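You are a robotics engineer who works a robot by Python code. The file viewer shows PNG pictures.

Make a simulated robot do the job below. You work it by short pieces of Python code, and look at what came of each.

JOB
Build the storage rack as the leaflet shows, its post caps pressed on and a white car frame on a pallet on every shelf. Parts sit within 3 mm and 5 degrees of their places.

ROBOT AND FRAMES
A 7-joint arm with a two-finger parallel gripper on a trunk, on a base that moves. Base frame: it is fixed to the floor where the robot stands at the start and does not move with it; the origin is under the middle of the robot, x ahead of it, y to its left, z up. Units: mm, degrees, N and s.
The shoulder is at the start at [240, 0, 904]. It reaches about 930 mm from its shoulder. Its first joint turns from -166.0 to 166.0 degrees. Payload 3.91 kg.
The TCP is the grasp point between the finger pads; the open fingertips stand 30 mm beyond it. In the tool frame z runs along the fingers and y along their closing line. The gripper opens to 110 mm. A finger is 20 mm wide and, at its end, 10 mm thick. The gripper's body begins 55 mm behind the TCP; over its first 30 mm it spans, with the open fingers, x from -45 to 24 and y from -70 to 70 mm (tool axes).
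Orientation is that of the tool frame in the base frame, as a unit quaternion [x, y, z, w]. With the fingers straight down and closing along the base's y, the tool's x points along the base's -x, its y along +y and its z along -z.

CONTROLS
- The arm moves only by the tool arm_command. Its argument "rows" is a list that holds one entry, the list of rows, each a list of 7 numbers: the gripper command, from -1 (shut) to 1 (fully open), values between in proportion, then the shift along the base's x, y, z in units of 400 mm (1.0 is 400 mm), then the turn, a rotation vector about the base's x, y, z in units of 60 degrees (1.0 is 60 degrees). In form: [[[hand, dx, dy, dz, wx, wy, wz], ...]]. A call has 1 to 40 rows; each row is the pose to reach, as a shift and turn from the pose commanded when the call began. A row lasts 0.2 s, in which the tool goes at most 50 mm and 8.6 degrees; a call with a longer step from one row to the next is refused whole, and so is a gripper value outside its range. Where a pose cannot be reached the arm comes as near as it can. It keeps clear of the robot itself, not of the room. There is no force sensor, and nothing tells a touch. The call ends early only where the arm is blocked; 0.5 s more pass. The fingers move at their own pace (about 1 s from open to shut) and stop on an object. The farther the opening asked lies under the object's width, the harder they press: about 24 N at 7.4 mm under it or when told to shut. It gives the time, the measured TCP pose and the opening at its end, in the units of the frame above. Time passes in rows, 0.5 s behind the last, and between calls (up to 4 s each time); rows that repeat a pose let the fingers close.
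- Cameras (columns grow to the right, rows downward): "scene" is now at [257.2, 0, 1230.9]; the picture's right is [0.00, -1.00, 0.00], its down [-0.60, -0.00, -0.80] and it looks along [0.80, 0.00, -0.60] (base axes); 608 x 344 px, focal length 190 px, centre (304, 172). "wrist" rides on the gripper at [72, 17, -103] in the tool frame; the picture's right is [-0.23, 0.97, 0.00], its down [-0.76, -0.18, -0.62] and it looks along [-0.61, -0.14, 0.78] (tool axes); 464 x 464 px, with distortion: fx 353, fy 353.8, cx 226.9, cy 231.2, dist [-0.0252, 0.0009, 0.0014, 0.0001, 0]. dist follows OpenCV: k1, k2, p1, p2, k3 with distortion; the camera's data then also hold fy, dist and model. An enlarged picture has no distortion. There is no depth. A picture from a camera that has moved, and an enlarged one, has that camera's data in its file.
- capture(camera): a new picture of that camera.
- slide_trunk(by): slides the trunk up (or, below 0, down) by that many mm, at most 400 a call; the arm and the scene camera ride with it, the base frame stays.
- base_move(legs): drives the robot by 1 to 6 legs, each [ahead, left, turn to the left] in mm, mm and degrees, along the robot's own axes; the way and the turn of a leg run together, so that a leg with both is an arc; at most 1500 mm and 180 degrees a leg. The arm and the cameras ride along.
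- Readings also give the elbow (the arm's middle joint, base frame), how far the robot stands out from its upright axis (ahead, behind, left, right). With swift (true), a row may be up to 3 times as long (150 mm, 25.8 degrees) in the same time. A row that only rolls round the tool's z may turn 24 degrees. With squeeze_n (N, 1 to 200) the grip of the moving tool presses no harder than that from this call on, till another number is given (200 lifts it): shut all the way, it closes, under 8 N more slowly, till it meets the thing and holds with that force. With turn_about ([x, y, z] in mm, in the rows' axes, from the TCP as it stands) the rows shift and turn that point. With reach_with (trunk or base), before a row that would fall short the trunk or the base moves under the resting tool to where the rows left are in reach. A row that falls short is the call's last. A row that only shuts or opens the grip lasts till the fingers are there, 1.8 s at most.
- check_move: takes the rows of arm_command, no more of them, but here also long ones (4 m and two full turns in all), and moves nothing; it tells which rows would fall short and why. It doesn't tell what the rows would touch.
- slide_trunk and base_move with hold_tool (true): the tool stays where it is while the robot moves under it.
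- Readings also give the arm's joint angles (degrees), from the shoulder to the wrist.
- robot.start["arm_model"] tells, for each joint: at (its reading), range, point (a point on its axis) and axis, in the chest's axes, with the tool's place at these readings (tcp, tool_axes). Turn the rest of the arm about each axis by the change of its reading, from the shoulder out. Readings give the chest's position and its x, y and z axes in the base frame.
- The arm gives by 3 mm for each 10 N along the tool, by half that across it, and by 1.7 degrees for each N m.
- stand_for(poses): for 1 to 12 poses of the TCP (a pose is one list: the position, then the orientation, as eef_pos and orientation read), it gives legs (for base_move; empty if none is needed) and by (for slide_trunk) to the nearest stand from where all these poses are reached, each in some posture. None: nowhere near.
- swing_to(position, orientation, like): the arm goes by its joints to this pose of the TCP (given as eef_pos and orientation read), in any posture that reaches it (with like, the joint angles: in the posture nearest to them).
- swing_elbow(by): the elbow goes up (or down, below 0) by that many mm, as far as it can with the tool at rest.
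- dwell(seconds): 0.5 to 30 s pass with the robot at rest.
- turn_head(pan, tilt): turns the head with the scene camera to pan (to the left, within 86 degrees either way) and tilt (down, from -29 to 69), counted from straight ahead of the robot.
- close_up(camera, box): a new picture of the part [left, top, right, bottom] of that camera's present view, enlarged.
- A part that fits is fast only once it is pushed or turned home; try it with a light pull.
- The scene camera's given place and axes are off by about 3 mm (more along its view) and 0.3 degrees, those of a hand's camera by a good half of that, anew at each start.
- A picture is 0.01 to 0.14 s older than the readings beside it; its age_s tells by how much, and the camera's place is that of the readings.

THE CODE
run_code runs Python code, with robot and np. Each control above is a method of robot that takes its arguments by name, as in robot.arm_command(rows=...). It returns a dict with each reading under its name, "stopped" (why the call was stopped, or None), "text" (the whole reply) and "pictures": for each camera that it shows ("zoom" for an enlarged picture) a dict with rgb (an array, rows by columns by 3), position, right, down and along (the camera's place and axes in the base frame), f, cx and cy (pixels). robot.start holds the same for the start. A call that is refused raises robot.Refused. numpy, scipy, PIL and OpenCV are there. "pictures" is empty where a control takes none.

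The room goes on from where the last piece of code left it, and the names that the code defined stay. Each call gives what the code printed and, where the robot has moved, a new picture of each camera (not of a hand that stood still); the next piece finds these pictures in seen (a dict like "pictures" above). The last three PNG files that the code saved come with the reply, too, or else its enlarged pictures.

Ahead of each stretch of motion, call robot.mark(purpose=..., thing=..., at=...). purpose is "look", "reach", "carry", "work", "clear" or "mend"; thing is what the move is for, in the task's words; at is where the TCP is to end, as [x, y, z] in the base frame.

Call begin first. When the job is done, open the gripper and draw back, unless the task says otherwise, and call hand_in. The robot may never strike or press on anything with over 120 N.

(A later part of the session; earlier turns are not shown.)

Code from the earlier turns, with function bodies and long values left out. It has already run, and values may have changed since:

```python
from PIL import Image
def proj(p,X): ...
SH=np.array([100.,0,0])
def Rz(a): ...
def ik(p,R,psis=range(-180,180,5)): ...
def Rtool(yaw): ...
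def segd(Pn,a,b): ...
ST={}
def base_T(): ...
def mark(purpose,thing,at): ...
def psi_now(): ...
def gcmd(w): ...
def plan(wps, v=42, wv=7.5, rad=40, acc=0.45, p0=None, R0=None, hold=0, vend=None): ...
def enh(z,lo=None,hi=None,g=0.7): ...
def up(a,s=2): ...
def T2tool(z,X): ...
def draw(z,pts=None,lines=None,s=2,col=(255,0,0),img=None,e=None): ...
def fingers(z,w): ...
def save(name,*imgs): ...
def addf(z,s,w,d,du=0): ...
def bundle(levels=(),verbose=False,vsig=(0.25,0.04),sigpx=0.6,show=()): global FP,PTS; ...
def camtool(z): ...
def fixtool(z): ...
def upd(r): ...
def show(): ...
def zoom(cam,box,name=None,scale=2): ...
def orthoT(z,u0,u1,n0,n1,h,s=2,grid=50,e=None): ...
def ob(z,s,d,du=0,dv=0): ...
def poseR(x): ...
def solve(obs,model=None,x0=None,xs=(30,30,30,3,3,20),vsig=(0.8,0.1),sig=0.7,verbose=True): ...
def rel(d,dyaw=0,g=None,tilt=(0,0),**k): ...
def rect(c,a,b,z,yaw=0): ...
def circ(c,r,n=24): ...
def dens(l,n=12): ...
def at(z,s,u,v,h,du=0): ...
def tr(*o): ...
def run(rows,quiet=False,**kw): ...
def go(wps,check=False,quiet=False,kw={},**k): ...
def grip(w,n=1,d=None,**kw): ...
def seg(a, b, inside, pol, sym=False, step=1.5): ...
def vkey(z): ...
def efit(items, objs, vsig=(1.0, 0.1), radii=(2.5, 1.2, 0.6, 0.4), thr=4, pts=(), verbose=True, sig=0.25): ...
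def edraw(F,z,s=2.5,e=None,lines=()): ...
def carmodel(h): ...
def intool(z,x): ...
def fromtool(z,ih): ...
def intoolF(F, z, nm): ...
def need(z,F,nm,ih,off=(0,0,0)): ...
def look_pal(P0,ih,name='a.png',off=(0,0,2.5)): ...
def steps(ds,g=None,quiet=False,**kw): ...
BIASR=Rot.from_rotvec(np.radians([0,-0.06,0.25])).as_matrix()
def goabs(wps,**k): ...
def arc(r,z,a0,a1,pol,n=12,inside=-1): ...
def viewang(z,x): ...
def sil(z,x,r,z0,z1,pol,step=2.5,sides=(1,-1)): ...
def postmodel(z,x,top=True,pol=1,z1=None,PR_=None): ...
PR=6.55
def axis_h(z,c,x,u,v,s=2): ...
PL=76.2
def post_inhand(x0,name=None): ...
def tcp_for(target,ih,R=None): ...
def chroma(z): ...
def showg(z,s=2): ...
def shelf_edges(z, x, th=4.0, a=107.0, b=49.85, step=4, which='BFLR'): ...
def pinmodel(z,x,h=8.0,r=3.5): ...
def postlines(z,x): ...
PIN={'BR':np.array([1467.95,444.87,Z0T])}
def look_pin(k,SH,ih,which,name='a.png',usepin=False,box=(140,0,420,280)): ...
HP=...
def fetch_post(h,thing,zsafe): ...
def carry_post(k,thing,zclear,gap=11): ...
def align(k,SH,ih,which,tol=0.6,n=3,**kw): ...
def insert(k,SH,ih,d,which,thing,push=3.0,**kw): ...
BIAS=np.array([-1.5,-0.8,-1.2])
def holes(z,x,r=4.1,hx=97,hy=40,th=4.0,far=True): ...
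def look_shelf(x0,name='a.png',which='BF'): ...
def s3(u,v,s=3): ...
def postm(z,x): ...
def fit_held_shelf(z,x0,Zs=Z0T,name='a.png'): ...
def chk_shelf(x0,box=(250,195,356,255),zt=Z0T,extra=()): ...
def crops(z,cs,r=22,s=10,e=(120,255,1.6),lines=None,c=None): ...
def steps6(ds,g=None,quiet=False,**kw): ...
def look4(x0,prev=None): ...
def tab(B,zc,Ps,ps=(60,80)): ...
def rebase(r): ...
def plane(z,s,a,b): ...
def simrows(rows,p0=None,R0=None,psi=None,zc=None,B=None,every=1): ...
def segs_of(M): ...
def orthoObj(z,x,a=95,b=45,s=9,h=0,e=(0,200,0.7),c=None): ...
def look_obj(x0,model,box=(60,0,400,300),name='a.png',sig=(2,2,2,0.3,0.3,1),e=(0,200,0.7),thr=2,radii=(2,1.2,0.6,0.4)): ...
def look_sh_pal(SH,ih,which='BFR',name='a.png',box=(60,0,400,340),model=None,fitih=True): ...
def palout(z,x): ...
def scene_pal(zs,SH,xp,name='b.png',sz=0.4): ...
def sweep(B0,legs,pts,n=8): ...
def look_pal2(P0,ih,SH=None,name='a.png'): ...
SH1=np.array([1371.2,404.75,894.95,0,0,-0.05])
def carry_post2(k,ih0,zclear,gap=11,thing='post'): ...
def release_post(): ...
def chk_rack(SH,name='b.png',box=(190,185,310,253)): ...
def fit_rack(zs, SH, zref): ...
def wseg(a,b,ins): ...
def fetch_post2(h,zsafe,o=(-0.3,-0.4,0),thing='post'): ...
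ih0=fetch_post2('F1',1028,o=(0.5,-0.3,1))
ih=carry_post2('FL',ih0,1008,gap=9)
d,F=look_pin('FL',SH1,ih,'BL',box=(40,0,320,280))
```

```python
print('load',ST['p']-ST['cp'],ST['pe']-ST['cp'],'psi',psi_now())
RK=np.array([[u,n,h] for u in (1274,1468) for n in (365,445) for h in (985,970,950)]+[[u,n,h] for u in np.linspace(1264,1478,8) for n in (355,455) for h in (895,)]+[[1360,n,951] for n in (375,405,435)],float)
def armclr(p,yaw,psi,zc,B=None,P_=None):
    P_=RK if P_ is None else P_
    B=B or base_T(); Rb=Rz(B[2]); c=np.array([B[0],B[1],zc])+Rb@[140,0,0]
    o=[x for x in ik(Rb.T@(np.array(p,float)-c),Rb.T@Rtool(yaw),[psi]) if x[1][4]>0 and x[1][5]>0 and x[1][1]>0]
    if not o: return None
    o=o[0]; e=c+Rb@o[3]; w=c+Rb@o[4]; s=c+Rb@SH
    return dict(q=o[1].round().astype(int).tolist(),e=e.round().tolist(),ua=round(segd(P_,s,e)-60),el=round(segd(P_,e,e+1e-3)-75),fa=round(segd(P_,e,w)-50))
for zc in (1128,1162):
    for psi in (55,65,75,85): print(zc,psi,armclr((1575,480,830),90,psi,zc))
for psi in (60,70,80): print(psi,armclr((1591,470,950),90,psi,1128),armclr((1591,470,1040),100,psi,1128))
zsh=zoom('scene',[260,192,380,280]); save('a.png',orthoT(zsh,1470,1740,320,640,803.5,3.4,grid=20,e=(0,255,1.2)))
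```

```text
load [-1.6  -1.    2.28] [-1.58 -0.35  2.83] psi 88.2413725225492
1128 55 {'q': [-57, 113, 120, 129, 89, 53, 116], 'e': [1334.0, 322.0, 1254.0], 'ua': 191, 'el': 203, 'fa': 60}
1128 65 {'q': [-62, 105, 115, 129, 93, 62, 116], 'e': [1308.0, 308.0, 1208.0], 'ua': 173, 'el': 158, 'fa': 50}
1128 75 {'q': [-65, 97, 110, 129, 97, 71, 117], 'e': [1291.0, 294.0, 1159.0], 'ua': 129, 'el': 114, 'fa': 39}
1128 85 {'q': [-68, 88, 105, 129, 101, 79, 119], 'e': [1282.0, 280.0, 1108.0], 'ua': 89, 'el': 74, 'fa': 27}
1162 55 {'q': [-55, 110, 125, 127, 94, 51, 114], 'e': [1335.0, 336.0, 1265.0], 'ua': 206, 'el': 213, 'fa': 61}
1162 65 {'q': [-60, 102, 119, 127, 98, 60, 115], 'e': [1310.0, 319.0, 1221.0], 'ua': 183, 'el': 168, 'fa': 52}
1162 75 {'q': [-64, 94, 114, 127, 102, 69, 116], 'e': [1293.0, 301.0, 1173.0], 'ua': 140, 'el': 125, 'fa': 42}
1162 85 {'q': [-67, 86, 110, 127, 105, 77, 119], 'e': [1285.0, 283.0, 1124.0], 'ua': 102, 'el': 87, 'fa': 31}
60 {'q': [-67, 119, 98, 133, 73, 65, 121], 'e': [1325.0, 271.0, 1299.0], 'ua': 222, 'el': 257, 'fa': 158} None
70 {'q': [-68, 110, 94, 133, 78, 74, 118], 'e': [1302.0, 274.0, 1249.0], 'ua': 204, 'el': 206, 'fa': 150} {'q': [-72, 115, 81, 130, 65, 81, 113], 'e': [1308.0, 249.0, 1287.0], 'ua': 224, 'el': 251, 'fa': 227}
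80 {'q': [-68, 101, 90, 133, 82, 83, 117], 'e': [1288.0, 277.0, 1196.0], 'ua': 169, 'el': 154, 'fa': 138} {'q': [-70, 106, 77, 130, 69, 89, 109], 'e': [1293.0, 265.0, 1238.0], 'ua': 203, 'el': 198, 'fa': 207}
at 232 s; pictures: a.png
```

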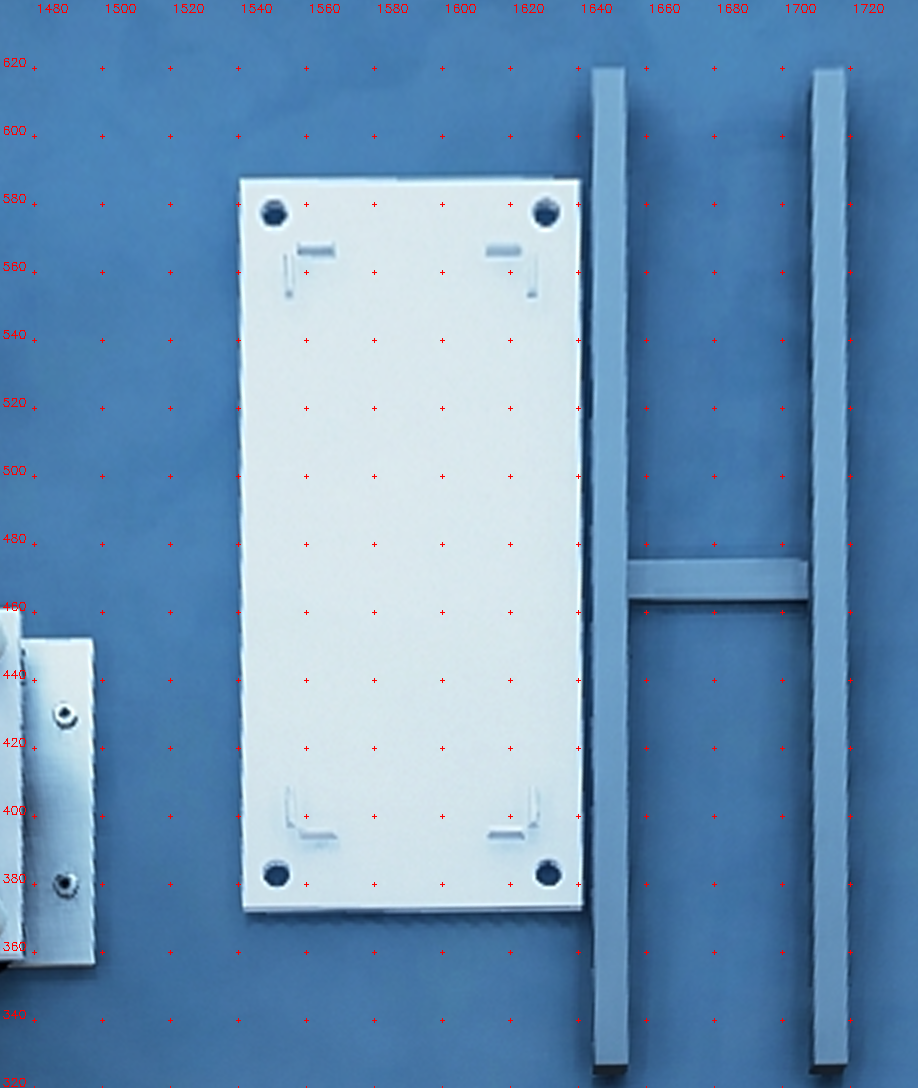

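```python
release_post()
mark('reach','second shelf',[1591,480,833])
p=ST['cp']+BIAS
wps=[((p[0],p[1],1052),180,40),((1575,465,1052),105,66),((1591,480,930),90.2,70)]
simrows(plan(wps,rad=[25,45],p0=p,R0=BIASR@ST['cR']),every=3)
goabs(wps,rad=[25,45],check=True)
print('psi',psi_now())
zs=zoom('scene',[180,185,300,265]); save('b.png',up(enh(zs),3))
xS=np.array([1591.1,480.2,803.5,0,0,90.2])
zv=zoom('wrist',[20,0,440,300]); save('a.png',up(enh(zv),2))
```

```text
grip 30 -> 30.1 None [1273.51  365.62  967.45]
0 [1274.  366.  976.] yaw 180 q [-113, 95, 84, 121, 83, 92, 83] elb [1265.    4. 1164.] arm clr 273 hand clr 160
3 [1307.  377. 1050.] yaw 172 q [-111, 100, 75, 121, 74, 97, 86] elb [1265.   21. 1200.] arm clr 296 hand clr 183
6 [1395.  406. 1050.] yaw 150 q [-101, 100, 73, 128, 72, 97, 92] elb [1254.   77. 1201.] arm clr 262 hand clr 146
9 [1483.  436. 1050.] yaw 128 q [-88, 100, 72, 131, 71, 97, 97] elb [1254.  160. 1201.] arm clr 236 hand clr 149
12 [1568.  465. 1039.] yaw 106 q [-72, 99, 74, 131, 73, 96, 105] elb [1277.  254. 1195.] arm clr 231 hand clr 154
15 [1589.  480.  937.] yaw 91 q [-67, 93, 89, 132, 87, 89, 116] elb [1284.  284. 1145.] arm clr 179 hand clr 105
16 [1591.  481.  928.] yaw 90 q [-67, 92, 90, 131, 89, 89, 117] elb [1285.  286. 1140.] arm clr 175 hand clr 102
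t 237.1 p [1590.65  479.41  928.88] eef [1591.64  479.77  928.5 ] yaw 89.79 zaxis deg [ 0.22 -0.19] w 68.9 | q [-67.  93.  90. 131.  88.  88. 117.] elb [1284.  284. 1146.] chest z 1127.8 stopped None
   meas-cmd [-1.85 -1.39 -2.32] eef-cmd [-0.86 -1.03 -2.7 ] rot [-0.25 -0.22 -0.16]
psi 87.15865743051668
at 237 s; pictures: scene, wrist, b.png, a.png
```

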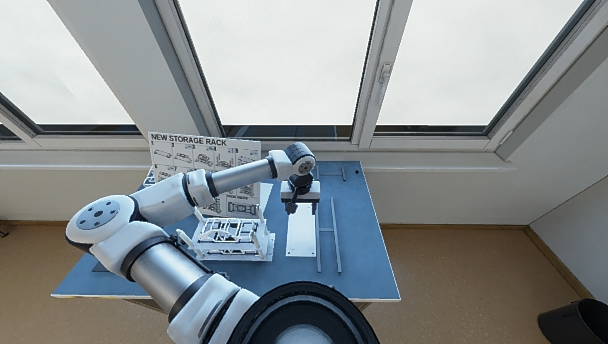

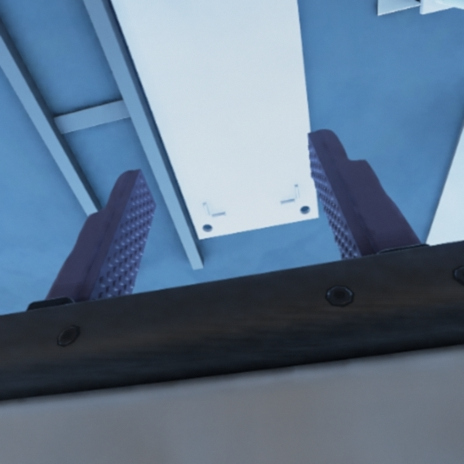

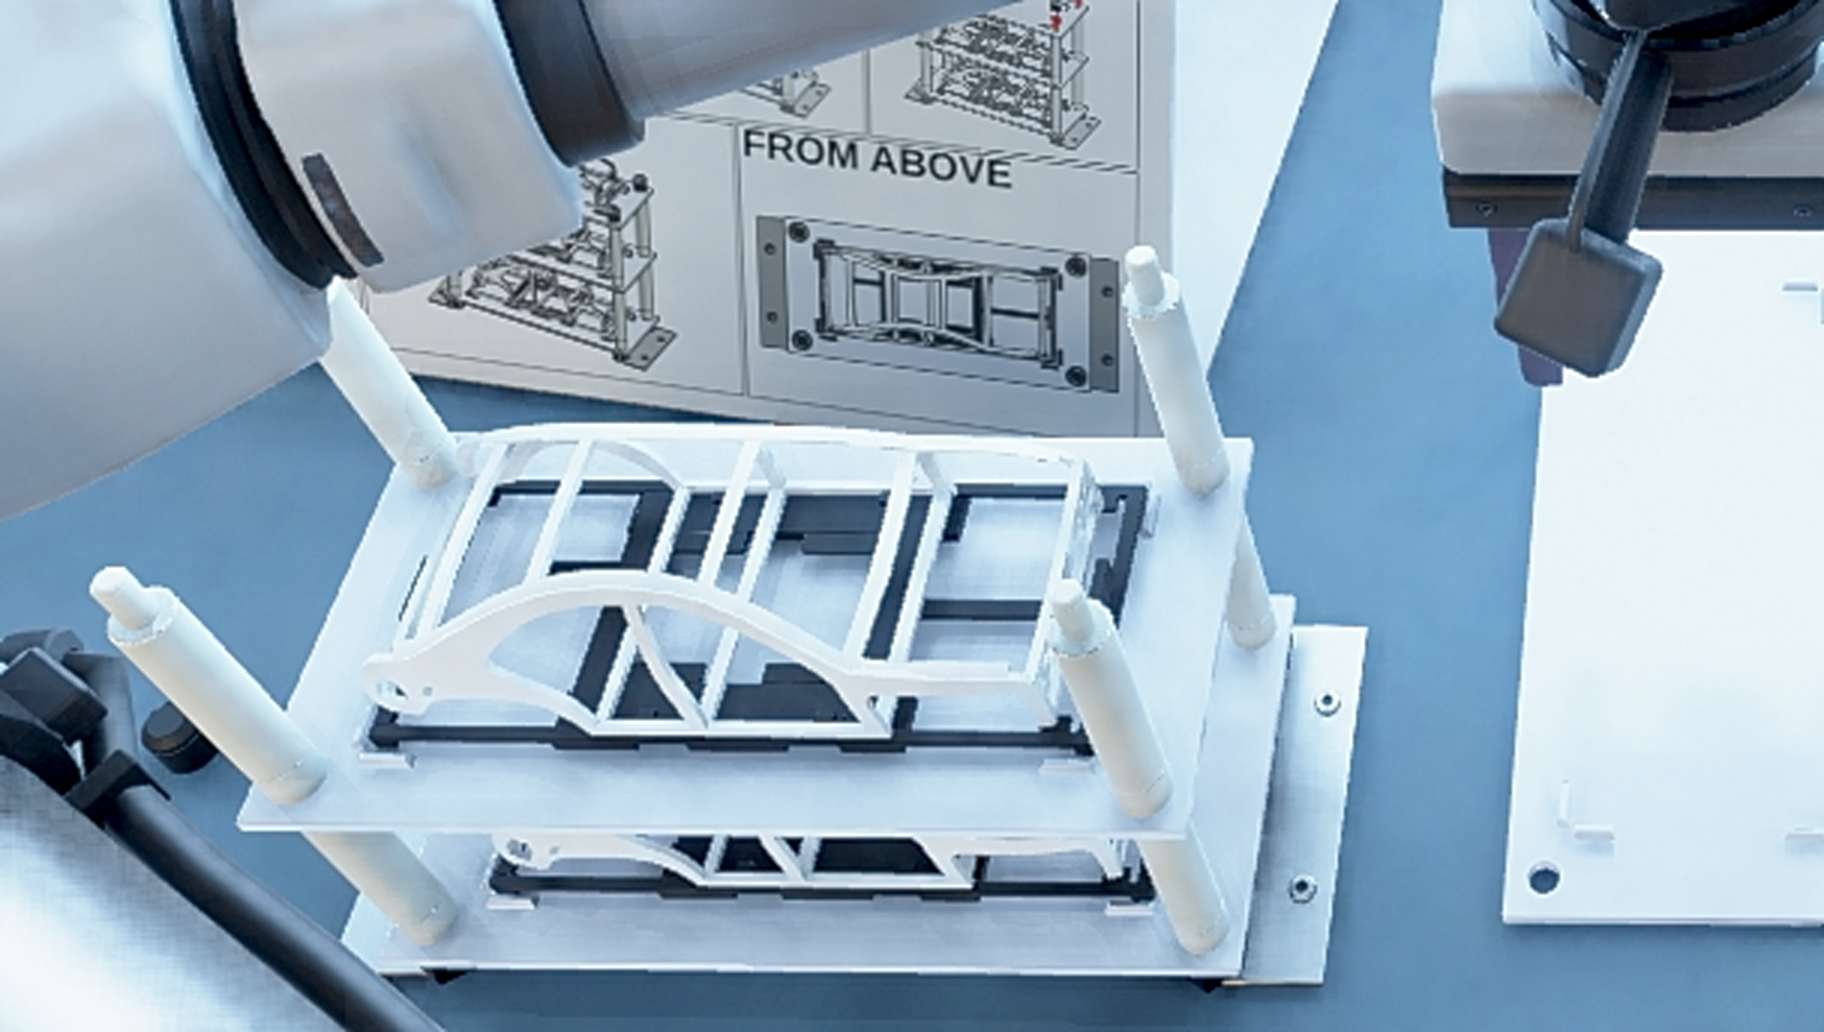

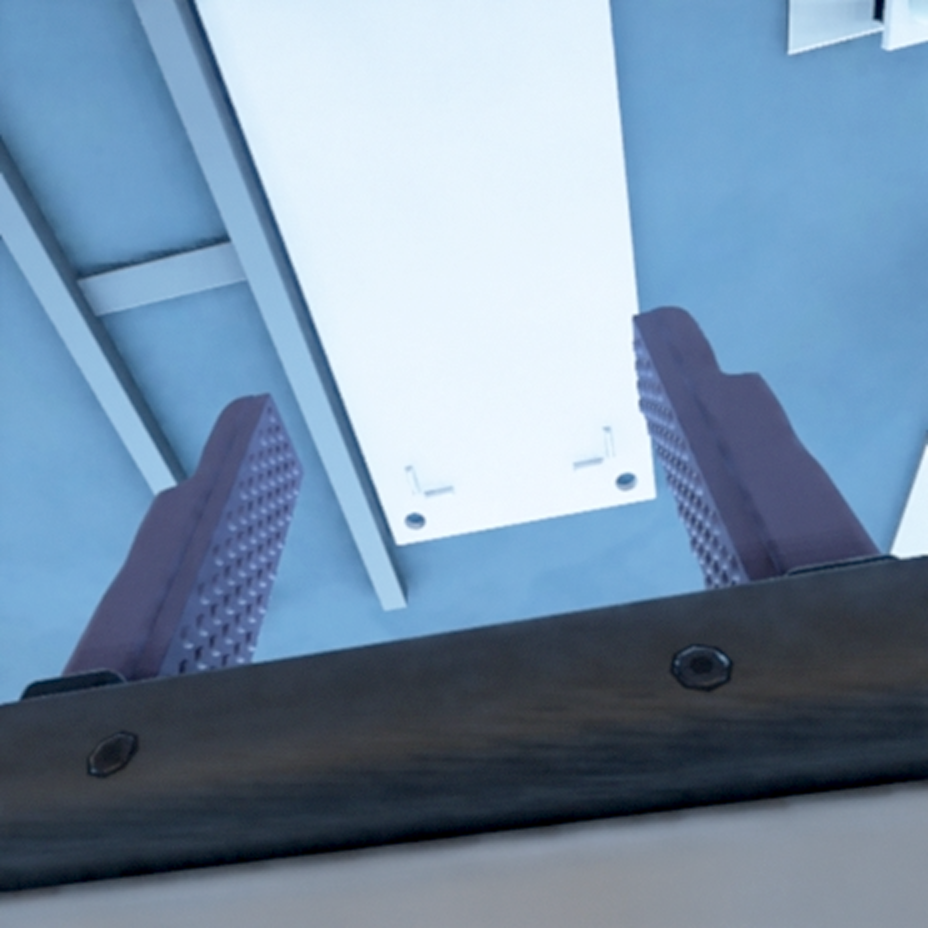

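```python
x,t=look_shelf(xS,name=None,which='BFR')
cp0,cR0=ST['cp'].copy(),ST['cR'].copy()
rebase(robot.swing_elbow(by=90)); print('psi',psi_now())
print(armclr((1575,480,830),90,psi_now(),ST['r']['chest position'][2]))
assert psi_now()<75
go([((x[0]+1,x[1],x[2]+29.8+7),x[5],70)],vend=8,check=True); print('psi',psi_now())
x,t=look_shelf(np.r_[x[:3],0,0,x[5]])
```

```text
shelf [1591.13  479.15  804.29   -0.07   -0.14   90.16] in tool [ -0.16  -0.   124.59] 159/162
t 238.0 p [1590.66  478.62  927.94] eef [1591.54  479.36  928.5 ] yaw 89.84 zaxis deg [-0.03 -0.17] w 68.9 | q [-66. 106.  97. 131.  82.  74. 118.] elb [1298.  282. 1226.] chest z 1128.2 stopped None
base [1610.4 -120.5   91.1]
psi 72.48425028166169
{'q': [-64, 99, 111, 129, 96, 68, 117], 'e': [1294.0, 298.0, 1172.0], 'ua': 140, 'el': 125, 'fa': 42}
t 239.5 p [1591.96  481.14  844.25] eef [1591.75  481.85  843.7 ] yaw 90.45 zaxis deg [0.11 0.43] w 68.9 | q [-62. 100. 109. 130.  94.  69. 114.] elb [1302.  311. 1178.] chest z 1128.2 stopped None
   meas-cmd [-2.11  0.82  1.67] eef-cmd [-2.32  1.53  1.12] rot [ 0.43 -0.17  0.53]
psi 72.65092033700047
shelf [1590.32  479.16  804.42    0.      0.     90.18] in tool [ 2.27  1.73 39.81] 59/64
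at 240 s; pictures: scene, wrist, a.png
```

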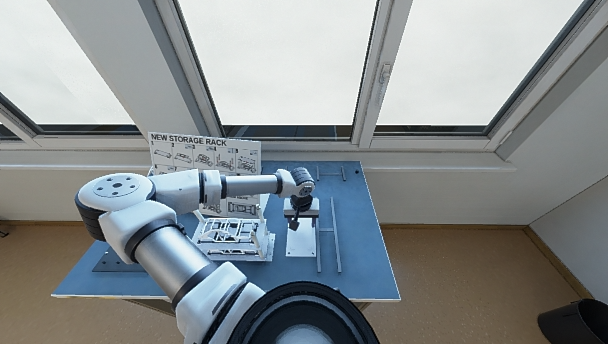

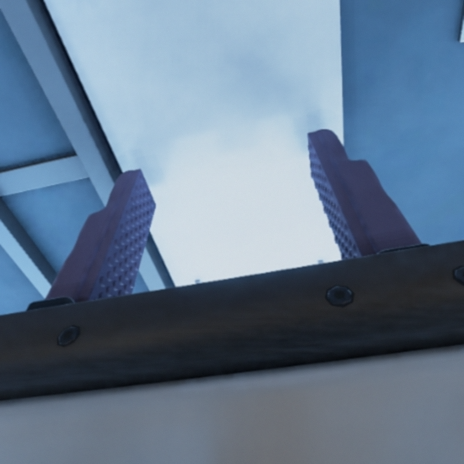

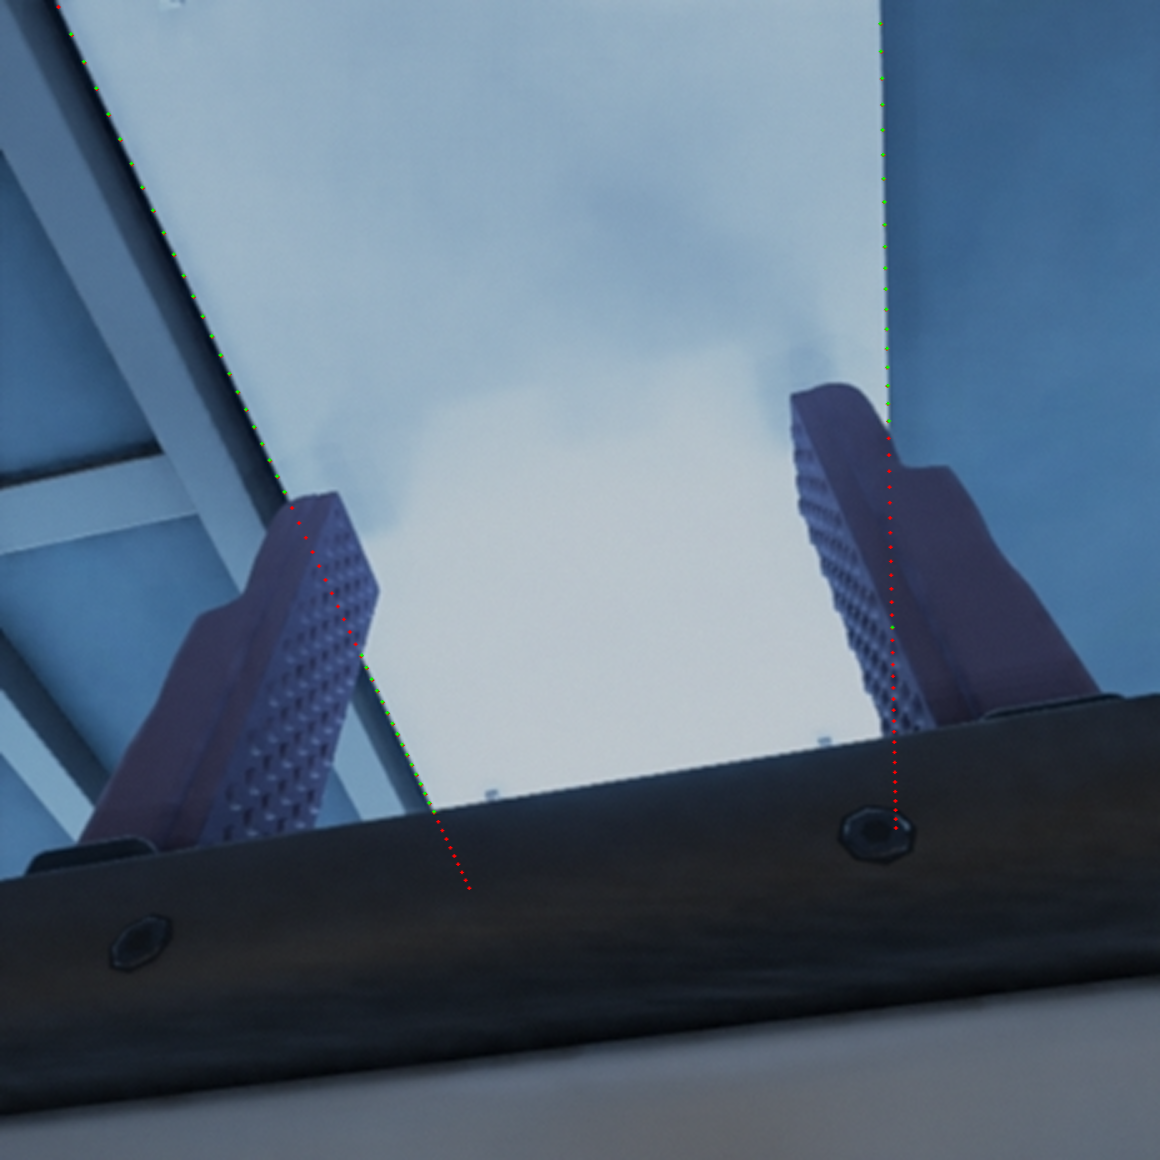

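```python
mark('work','second shelf',[1573,480,833.5])
steps([(0,-1,-5),(0,-1.3,-9.5),(0,-1.3,-12.3),(-4,-1.3,-12.5),(-9,-1.3,-12.5),(-14,-1.3,-12.5),(-18,-1.3,-12.5)])
x0=np.array([ST['p'][0]-1.5,479.5,804,0,0,90.2])
zsh=zoom('scene',[260,192,380,280]); save('b.png',orthoT(zsh,1470,1740,320,640,803.5,3.0,grid=20,e=(0,255,1.2)))
x,t=look_shelf(x0)
```

```text
t 241.4 p [1577.36  479.94  833.03] eef [1576.93  478.54  833.5 ] yaw 90.25 zaxis deg [0.05 0.36] w 68.5 | q [-64. 100. 111. 129.  96.  68. 116.] elb [1296.  299. 1176.] chest z 1127.8 stopped None
   meas-cmd [1.29 0.91 2.95] eef-cmd [ 0.86 -0.48  3.42] rot [ 0.36 -0.11  0.34]
shelf [1575.87  479.46  802.63   -0.03    0.     89.34] in tool [ 0.66  1.52 30.39] 59/65
at 241 s; pictures: scene, wrist, b.png, a.png
```

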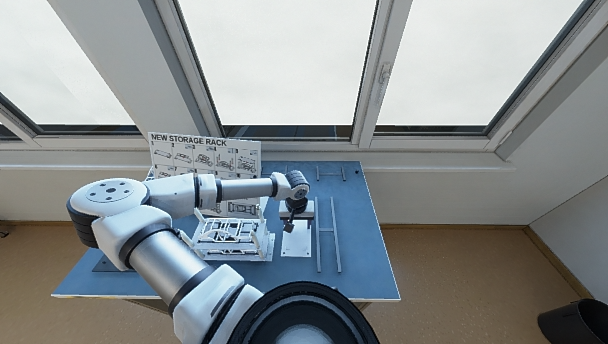

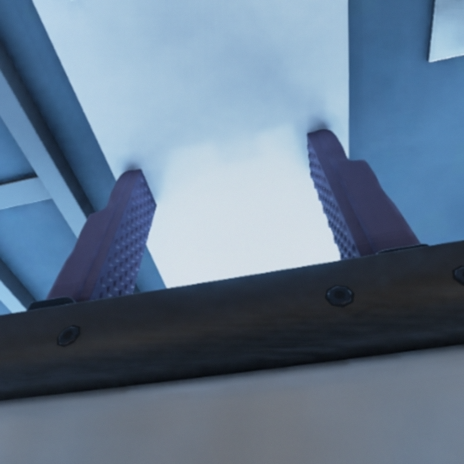

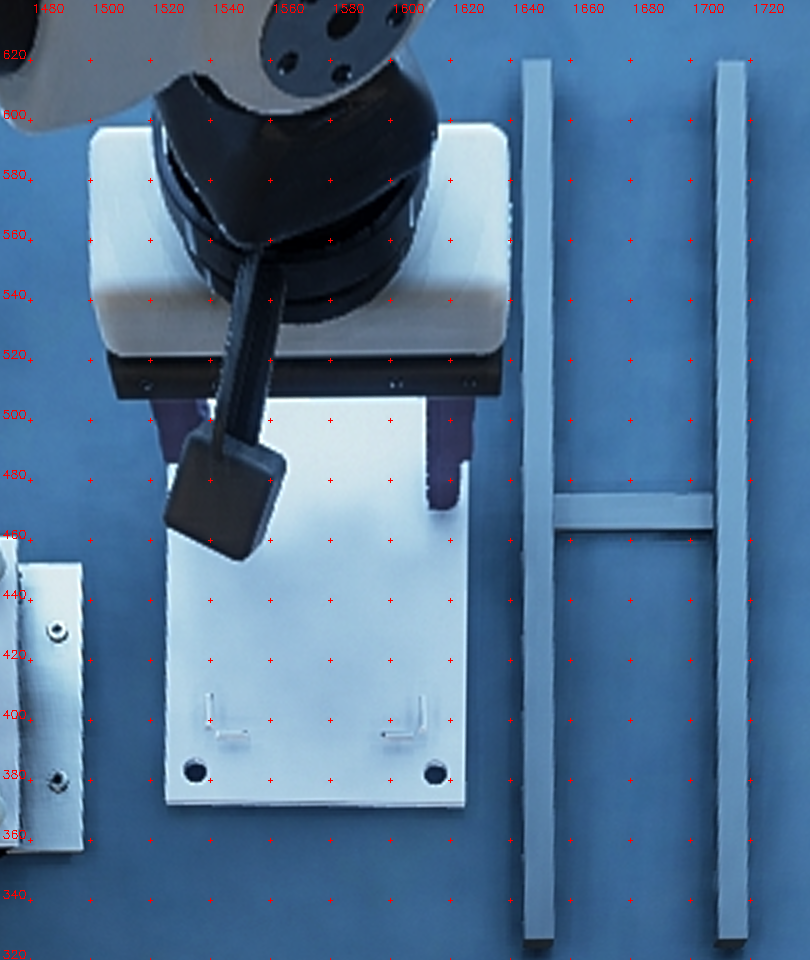

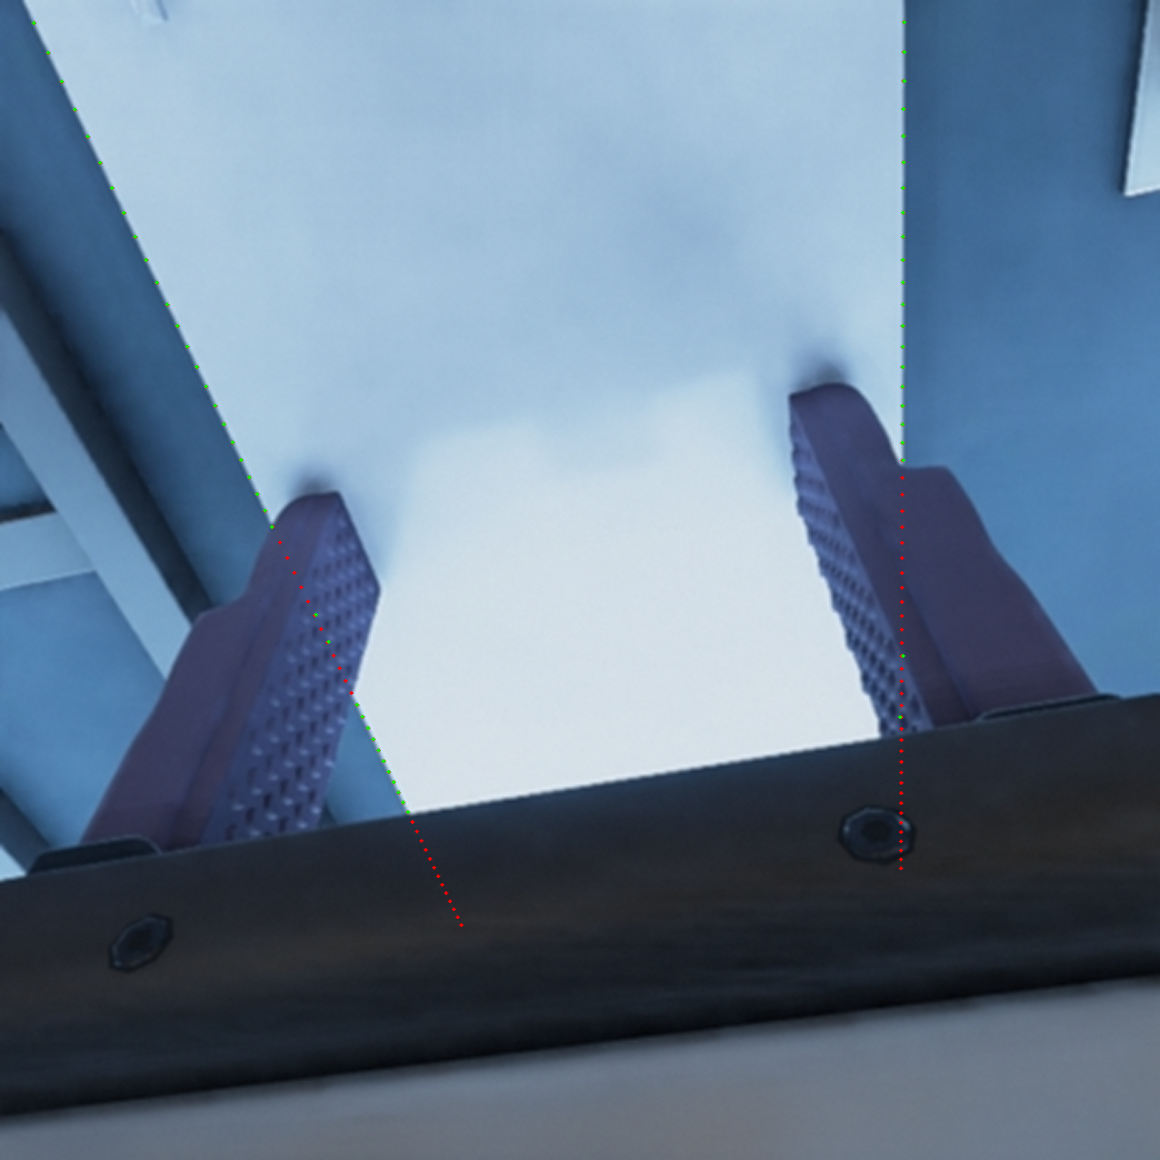

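```python
mark('reach','second shelf',[1575,479.5,830])
steps([(0.5,0,4,-0.3)],quiet=True)
steps([(0.5,0,3,-0.5),(0.5,0,3.2,-0.5),(0.5,0,3.2,-0.5)],g=108)
x,t=look_shelf(np.r_[x[:2],803.6,0,0,x[5]])
zsh=zoom('scene',[260,192,380,280]); save('b.png',orthoT(zsh,1470,1740,320,640,803.5,3.0,grid=20,e=(0,255,1.2)))
F=efit([(zsh,'sh',shelf_edges(zsh,x,step=2)+holes(zsh,x,r=3.95))],{'sh':(np.r_[x[:2],803.5,0,0,x[5]],[3,3,0.3,0.05,0.05,1])},vsig=(0.5,0.05))
```

```text
t 242.6 p [1576.27  480.06  837.5 ] eef [1575.01  478.4   837.4 ] yaw 89.57 zaxis deg [0.24 0.37] w 107.8 | q [-65. 100. 110. 130.  95.  68. 117.] elb [1296.  297. 1184.] chest z 1128.2 stopped None
   meas-cmd [-0.8   1.04  0.22] eef-cmd [-2.06 -0.63  0.12] rot [ 0.37 -0.31  0.45]
shelf [1575.11  479.51  803.16    0.04    0.     89.49] in tool [ 0.79  1.29 34.33] 89/89
sh [1575.01  478.83  803.89   -0.01   -0.     89.46] sd [0.77 0.69 0.27 0.05 0.05 0.06]
 views [('scene', [0.0, 0.75, 0.77, -0.05, 0.0, -0.0])]
 edges [('scene', 'sh', '218/255/442', 0.09)] pts []
at 243 s; pictures: scene, wrist, a.png, b.png
```

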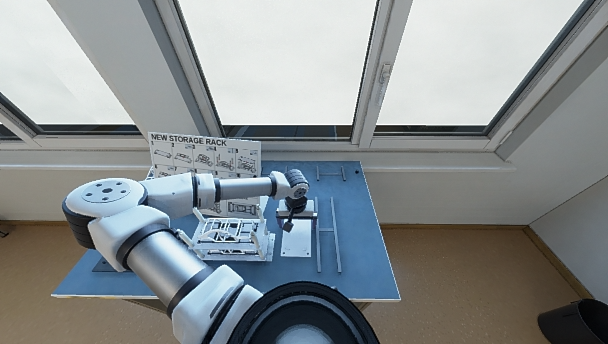

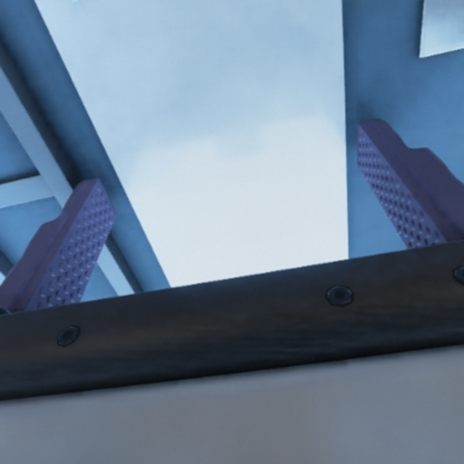

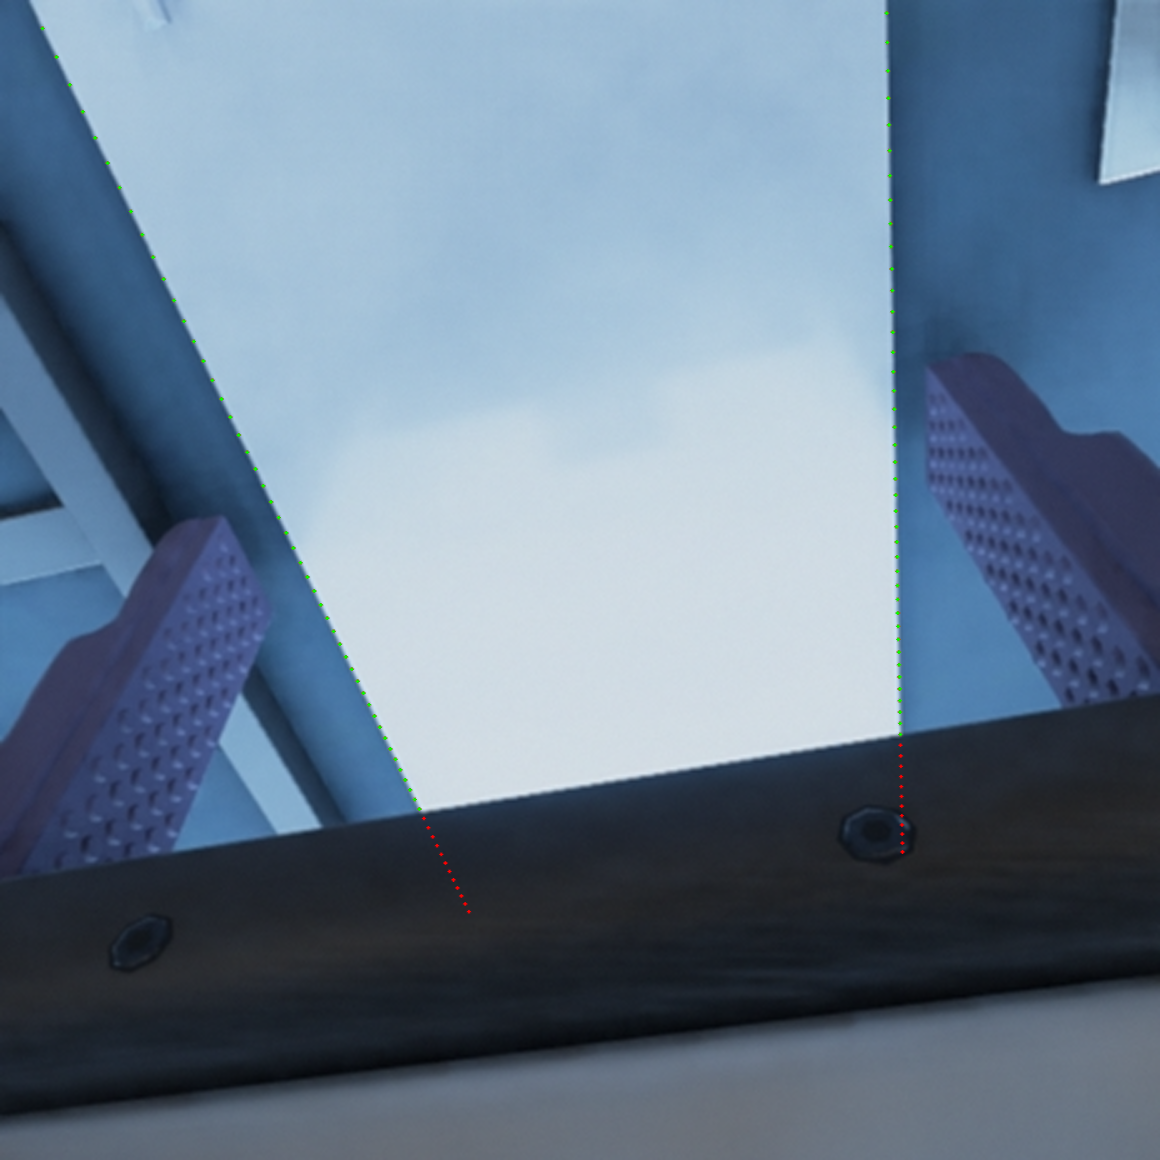

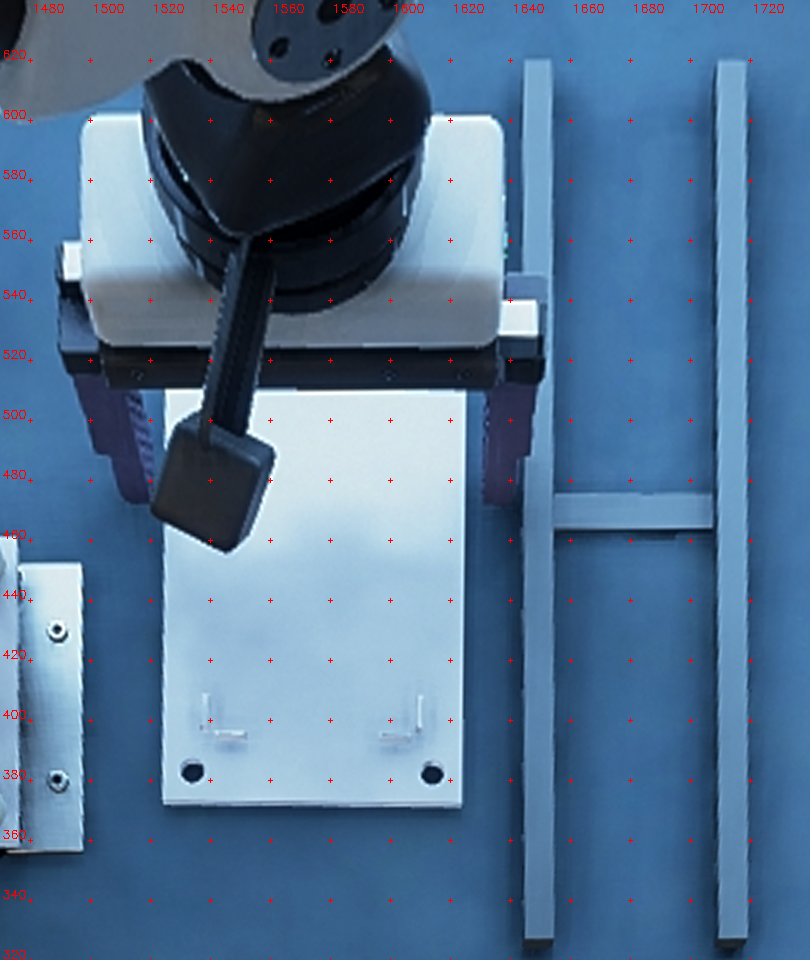

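```python
steps6([(-1.3,-0.5,-3,-0.3,0.2,0),(-1.3,-0.5,-6,-0.3,0.2,0),(-1.3,-0.5,-7.6,-0.3,0.2,0)])
x,t=look_shelf(x,name=None)
assert 25.9<t[0][2]<27.9
grip(88)
x,ihs=look_shelf(x)
```

```text
t 243.5 p [1575.49  477.39  829.61] eef [1574.57  477.41  831.  ] yaw 89.61 zaxis deg [-0.18 -0.15] w 107.8 | q [-64. 100. 111. 129.  96.  68. 117.] elb [1295.  300. 1172.] chest z 1128.2 stopped None
   meas-cmd [-0.28 -1.13 -0.06] eef-cmd [-1.2  -1.11  1.32] rot [ 0.15 -0.08  0.5 ]
shelf [1575.69  479.52  802.66    0.05    0.     89.52] in tool [-2.2  -0.27 26.95] 84/85
grip 88 -> 99.5 None [1574.63  480.05  830.76]
shelf [1574.47  479.47  803.78    0.01    0.     89.47] in tool [ 0.47 -0.01 26.98] 83/86
at 244 s; pictures: scene, wrist, a.png
```

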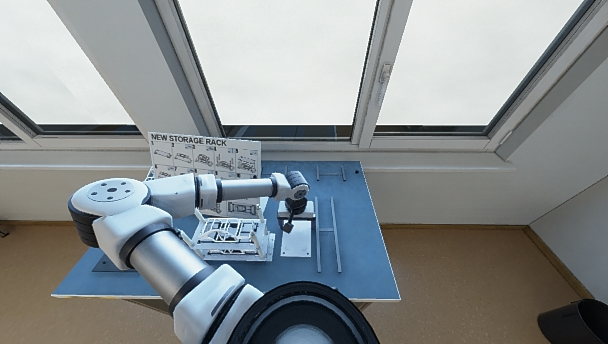

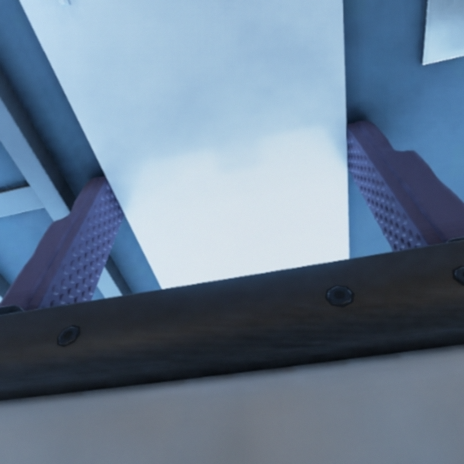

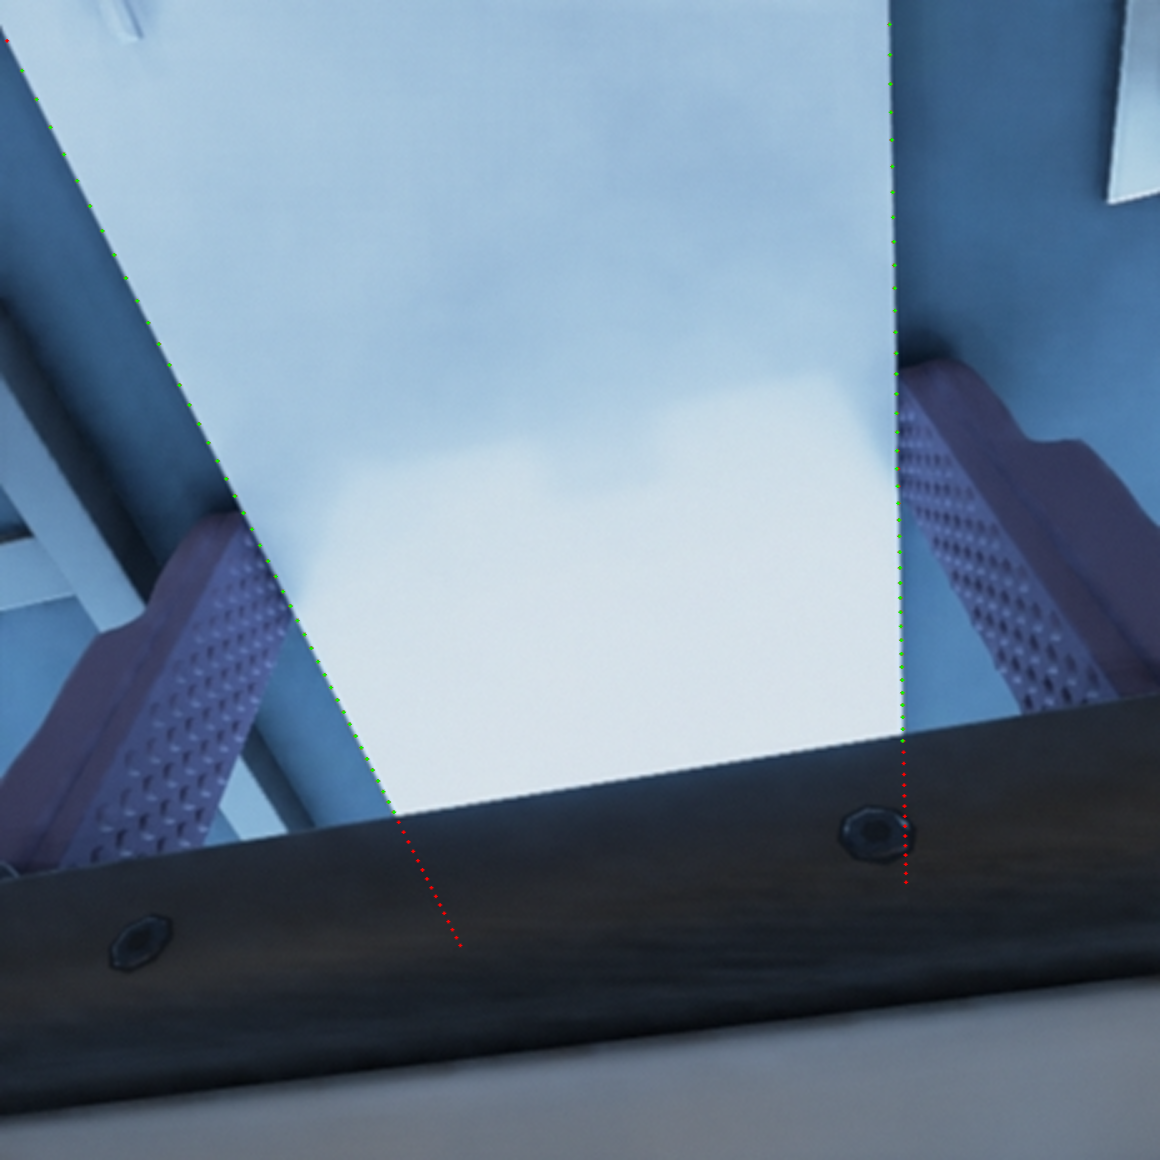

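```python
zs=zoom('scene',[172,192,280,262])
F=fit_rack(zs,SH1,None); c=F['_cam'](zs); SHn=F['sh'].copy()
TIP={k:F['_tw']('sh',[[sx*97,sy*40,PL+14]])[0] for k,sx,sy in [('BL',-1,1),('FL',-1,-1),('BR',1,1),('FR',1,-1)]}
TIP={k:np.r_[(SHn[:3]+Rz(SHn[5])@[sx*97,sy*40,0])[:2],985.15] for k,sx,sy in [('BL',-1,1),('FL',-1,-1),('BR',1,1),('FR',1,-1)]}
def tiplines(TIP): return [l for p in TIP.values() for l in (circ(p,2.7),circ(p-[0,0,0.8],3.5),circ(p-[0,0,14],PR))]
cs2=[tuple(proj(c,TIP[k]-[0,0,7])[0]) for k in ('BL','FL','BR','FR')]; print(cs2)
save('a.png',edraw(F,zs,3))
Image.fromarray(np.vstack([crops(zs,cs2,e=(60,255,1.3)),crops(zs,cs2,lines=tiplines(TIP),c=c,e=(60,255,1.3))])).save('b.png')
```

```text
sh [1370.04  405.27  894.95    0.08   -0.1    -0.04] sd [0.15 0.29 0.29 0.09 0.08 0.09]
 views [('scene', [0.7, -0.43, 0.08, -0.13, 0.01, 0.24])]
 edges [('scene', 'sh', '161/198/270', 0.1), ('scene', 'W', '65/65/113', 0.04)] pts []
[(np.float64(136.4485555784471), np.float64(71.17311944038794)), (np.float64(72.59652470087246), np.float64(195.93030358984396)), (np.float64(460.3867815392109), np.float64(73.00741927057068)), (np.float64(432.94749956632245), np.float64(198.5974895008706))]
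at 244 s; pictures: a.png, b.png
```

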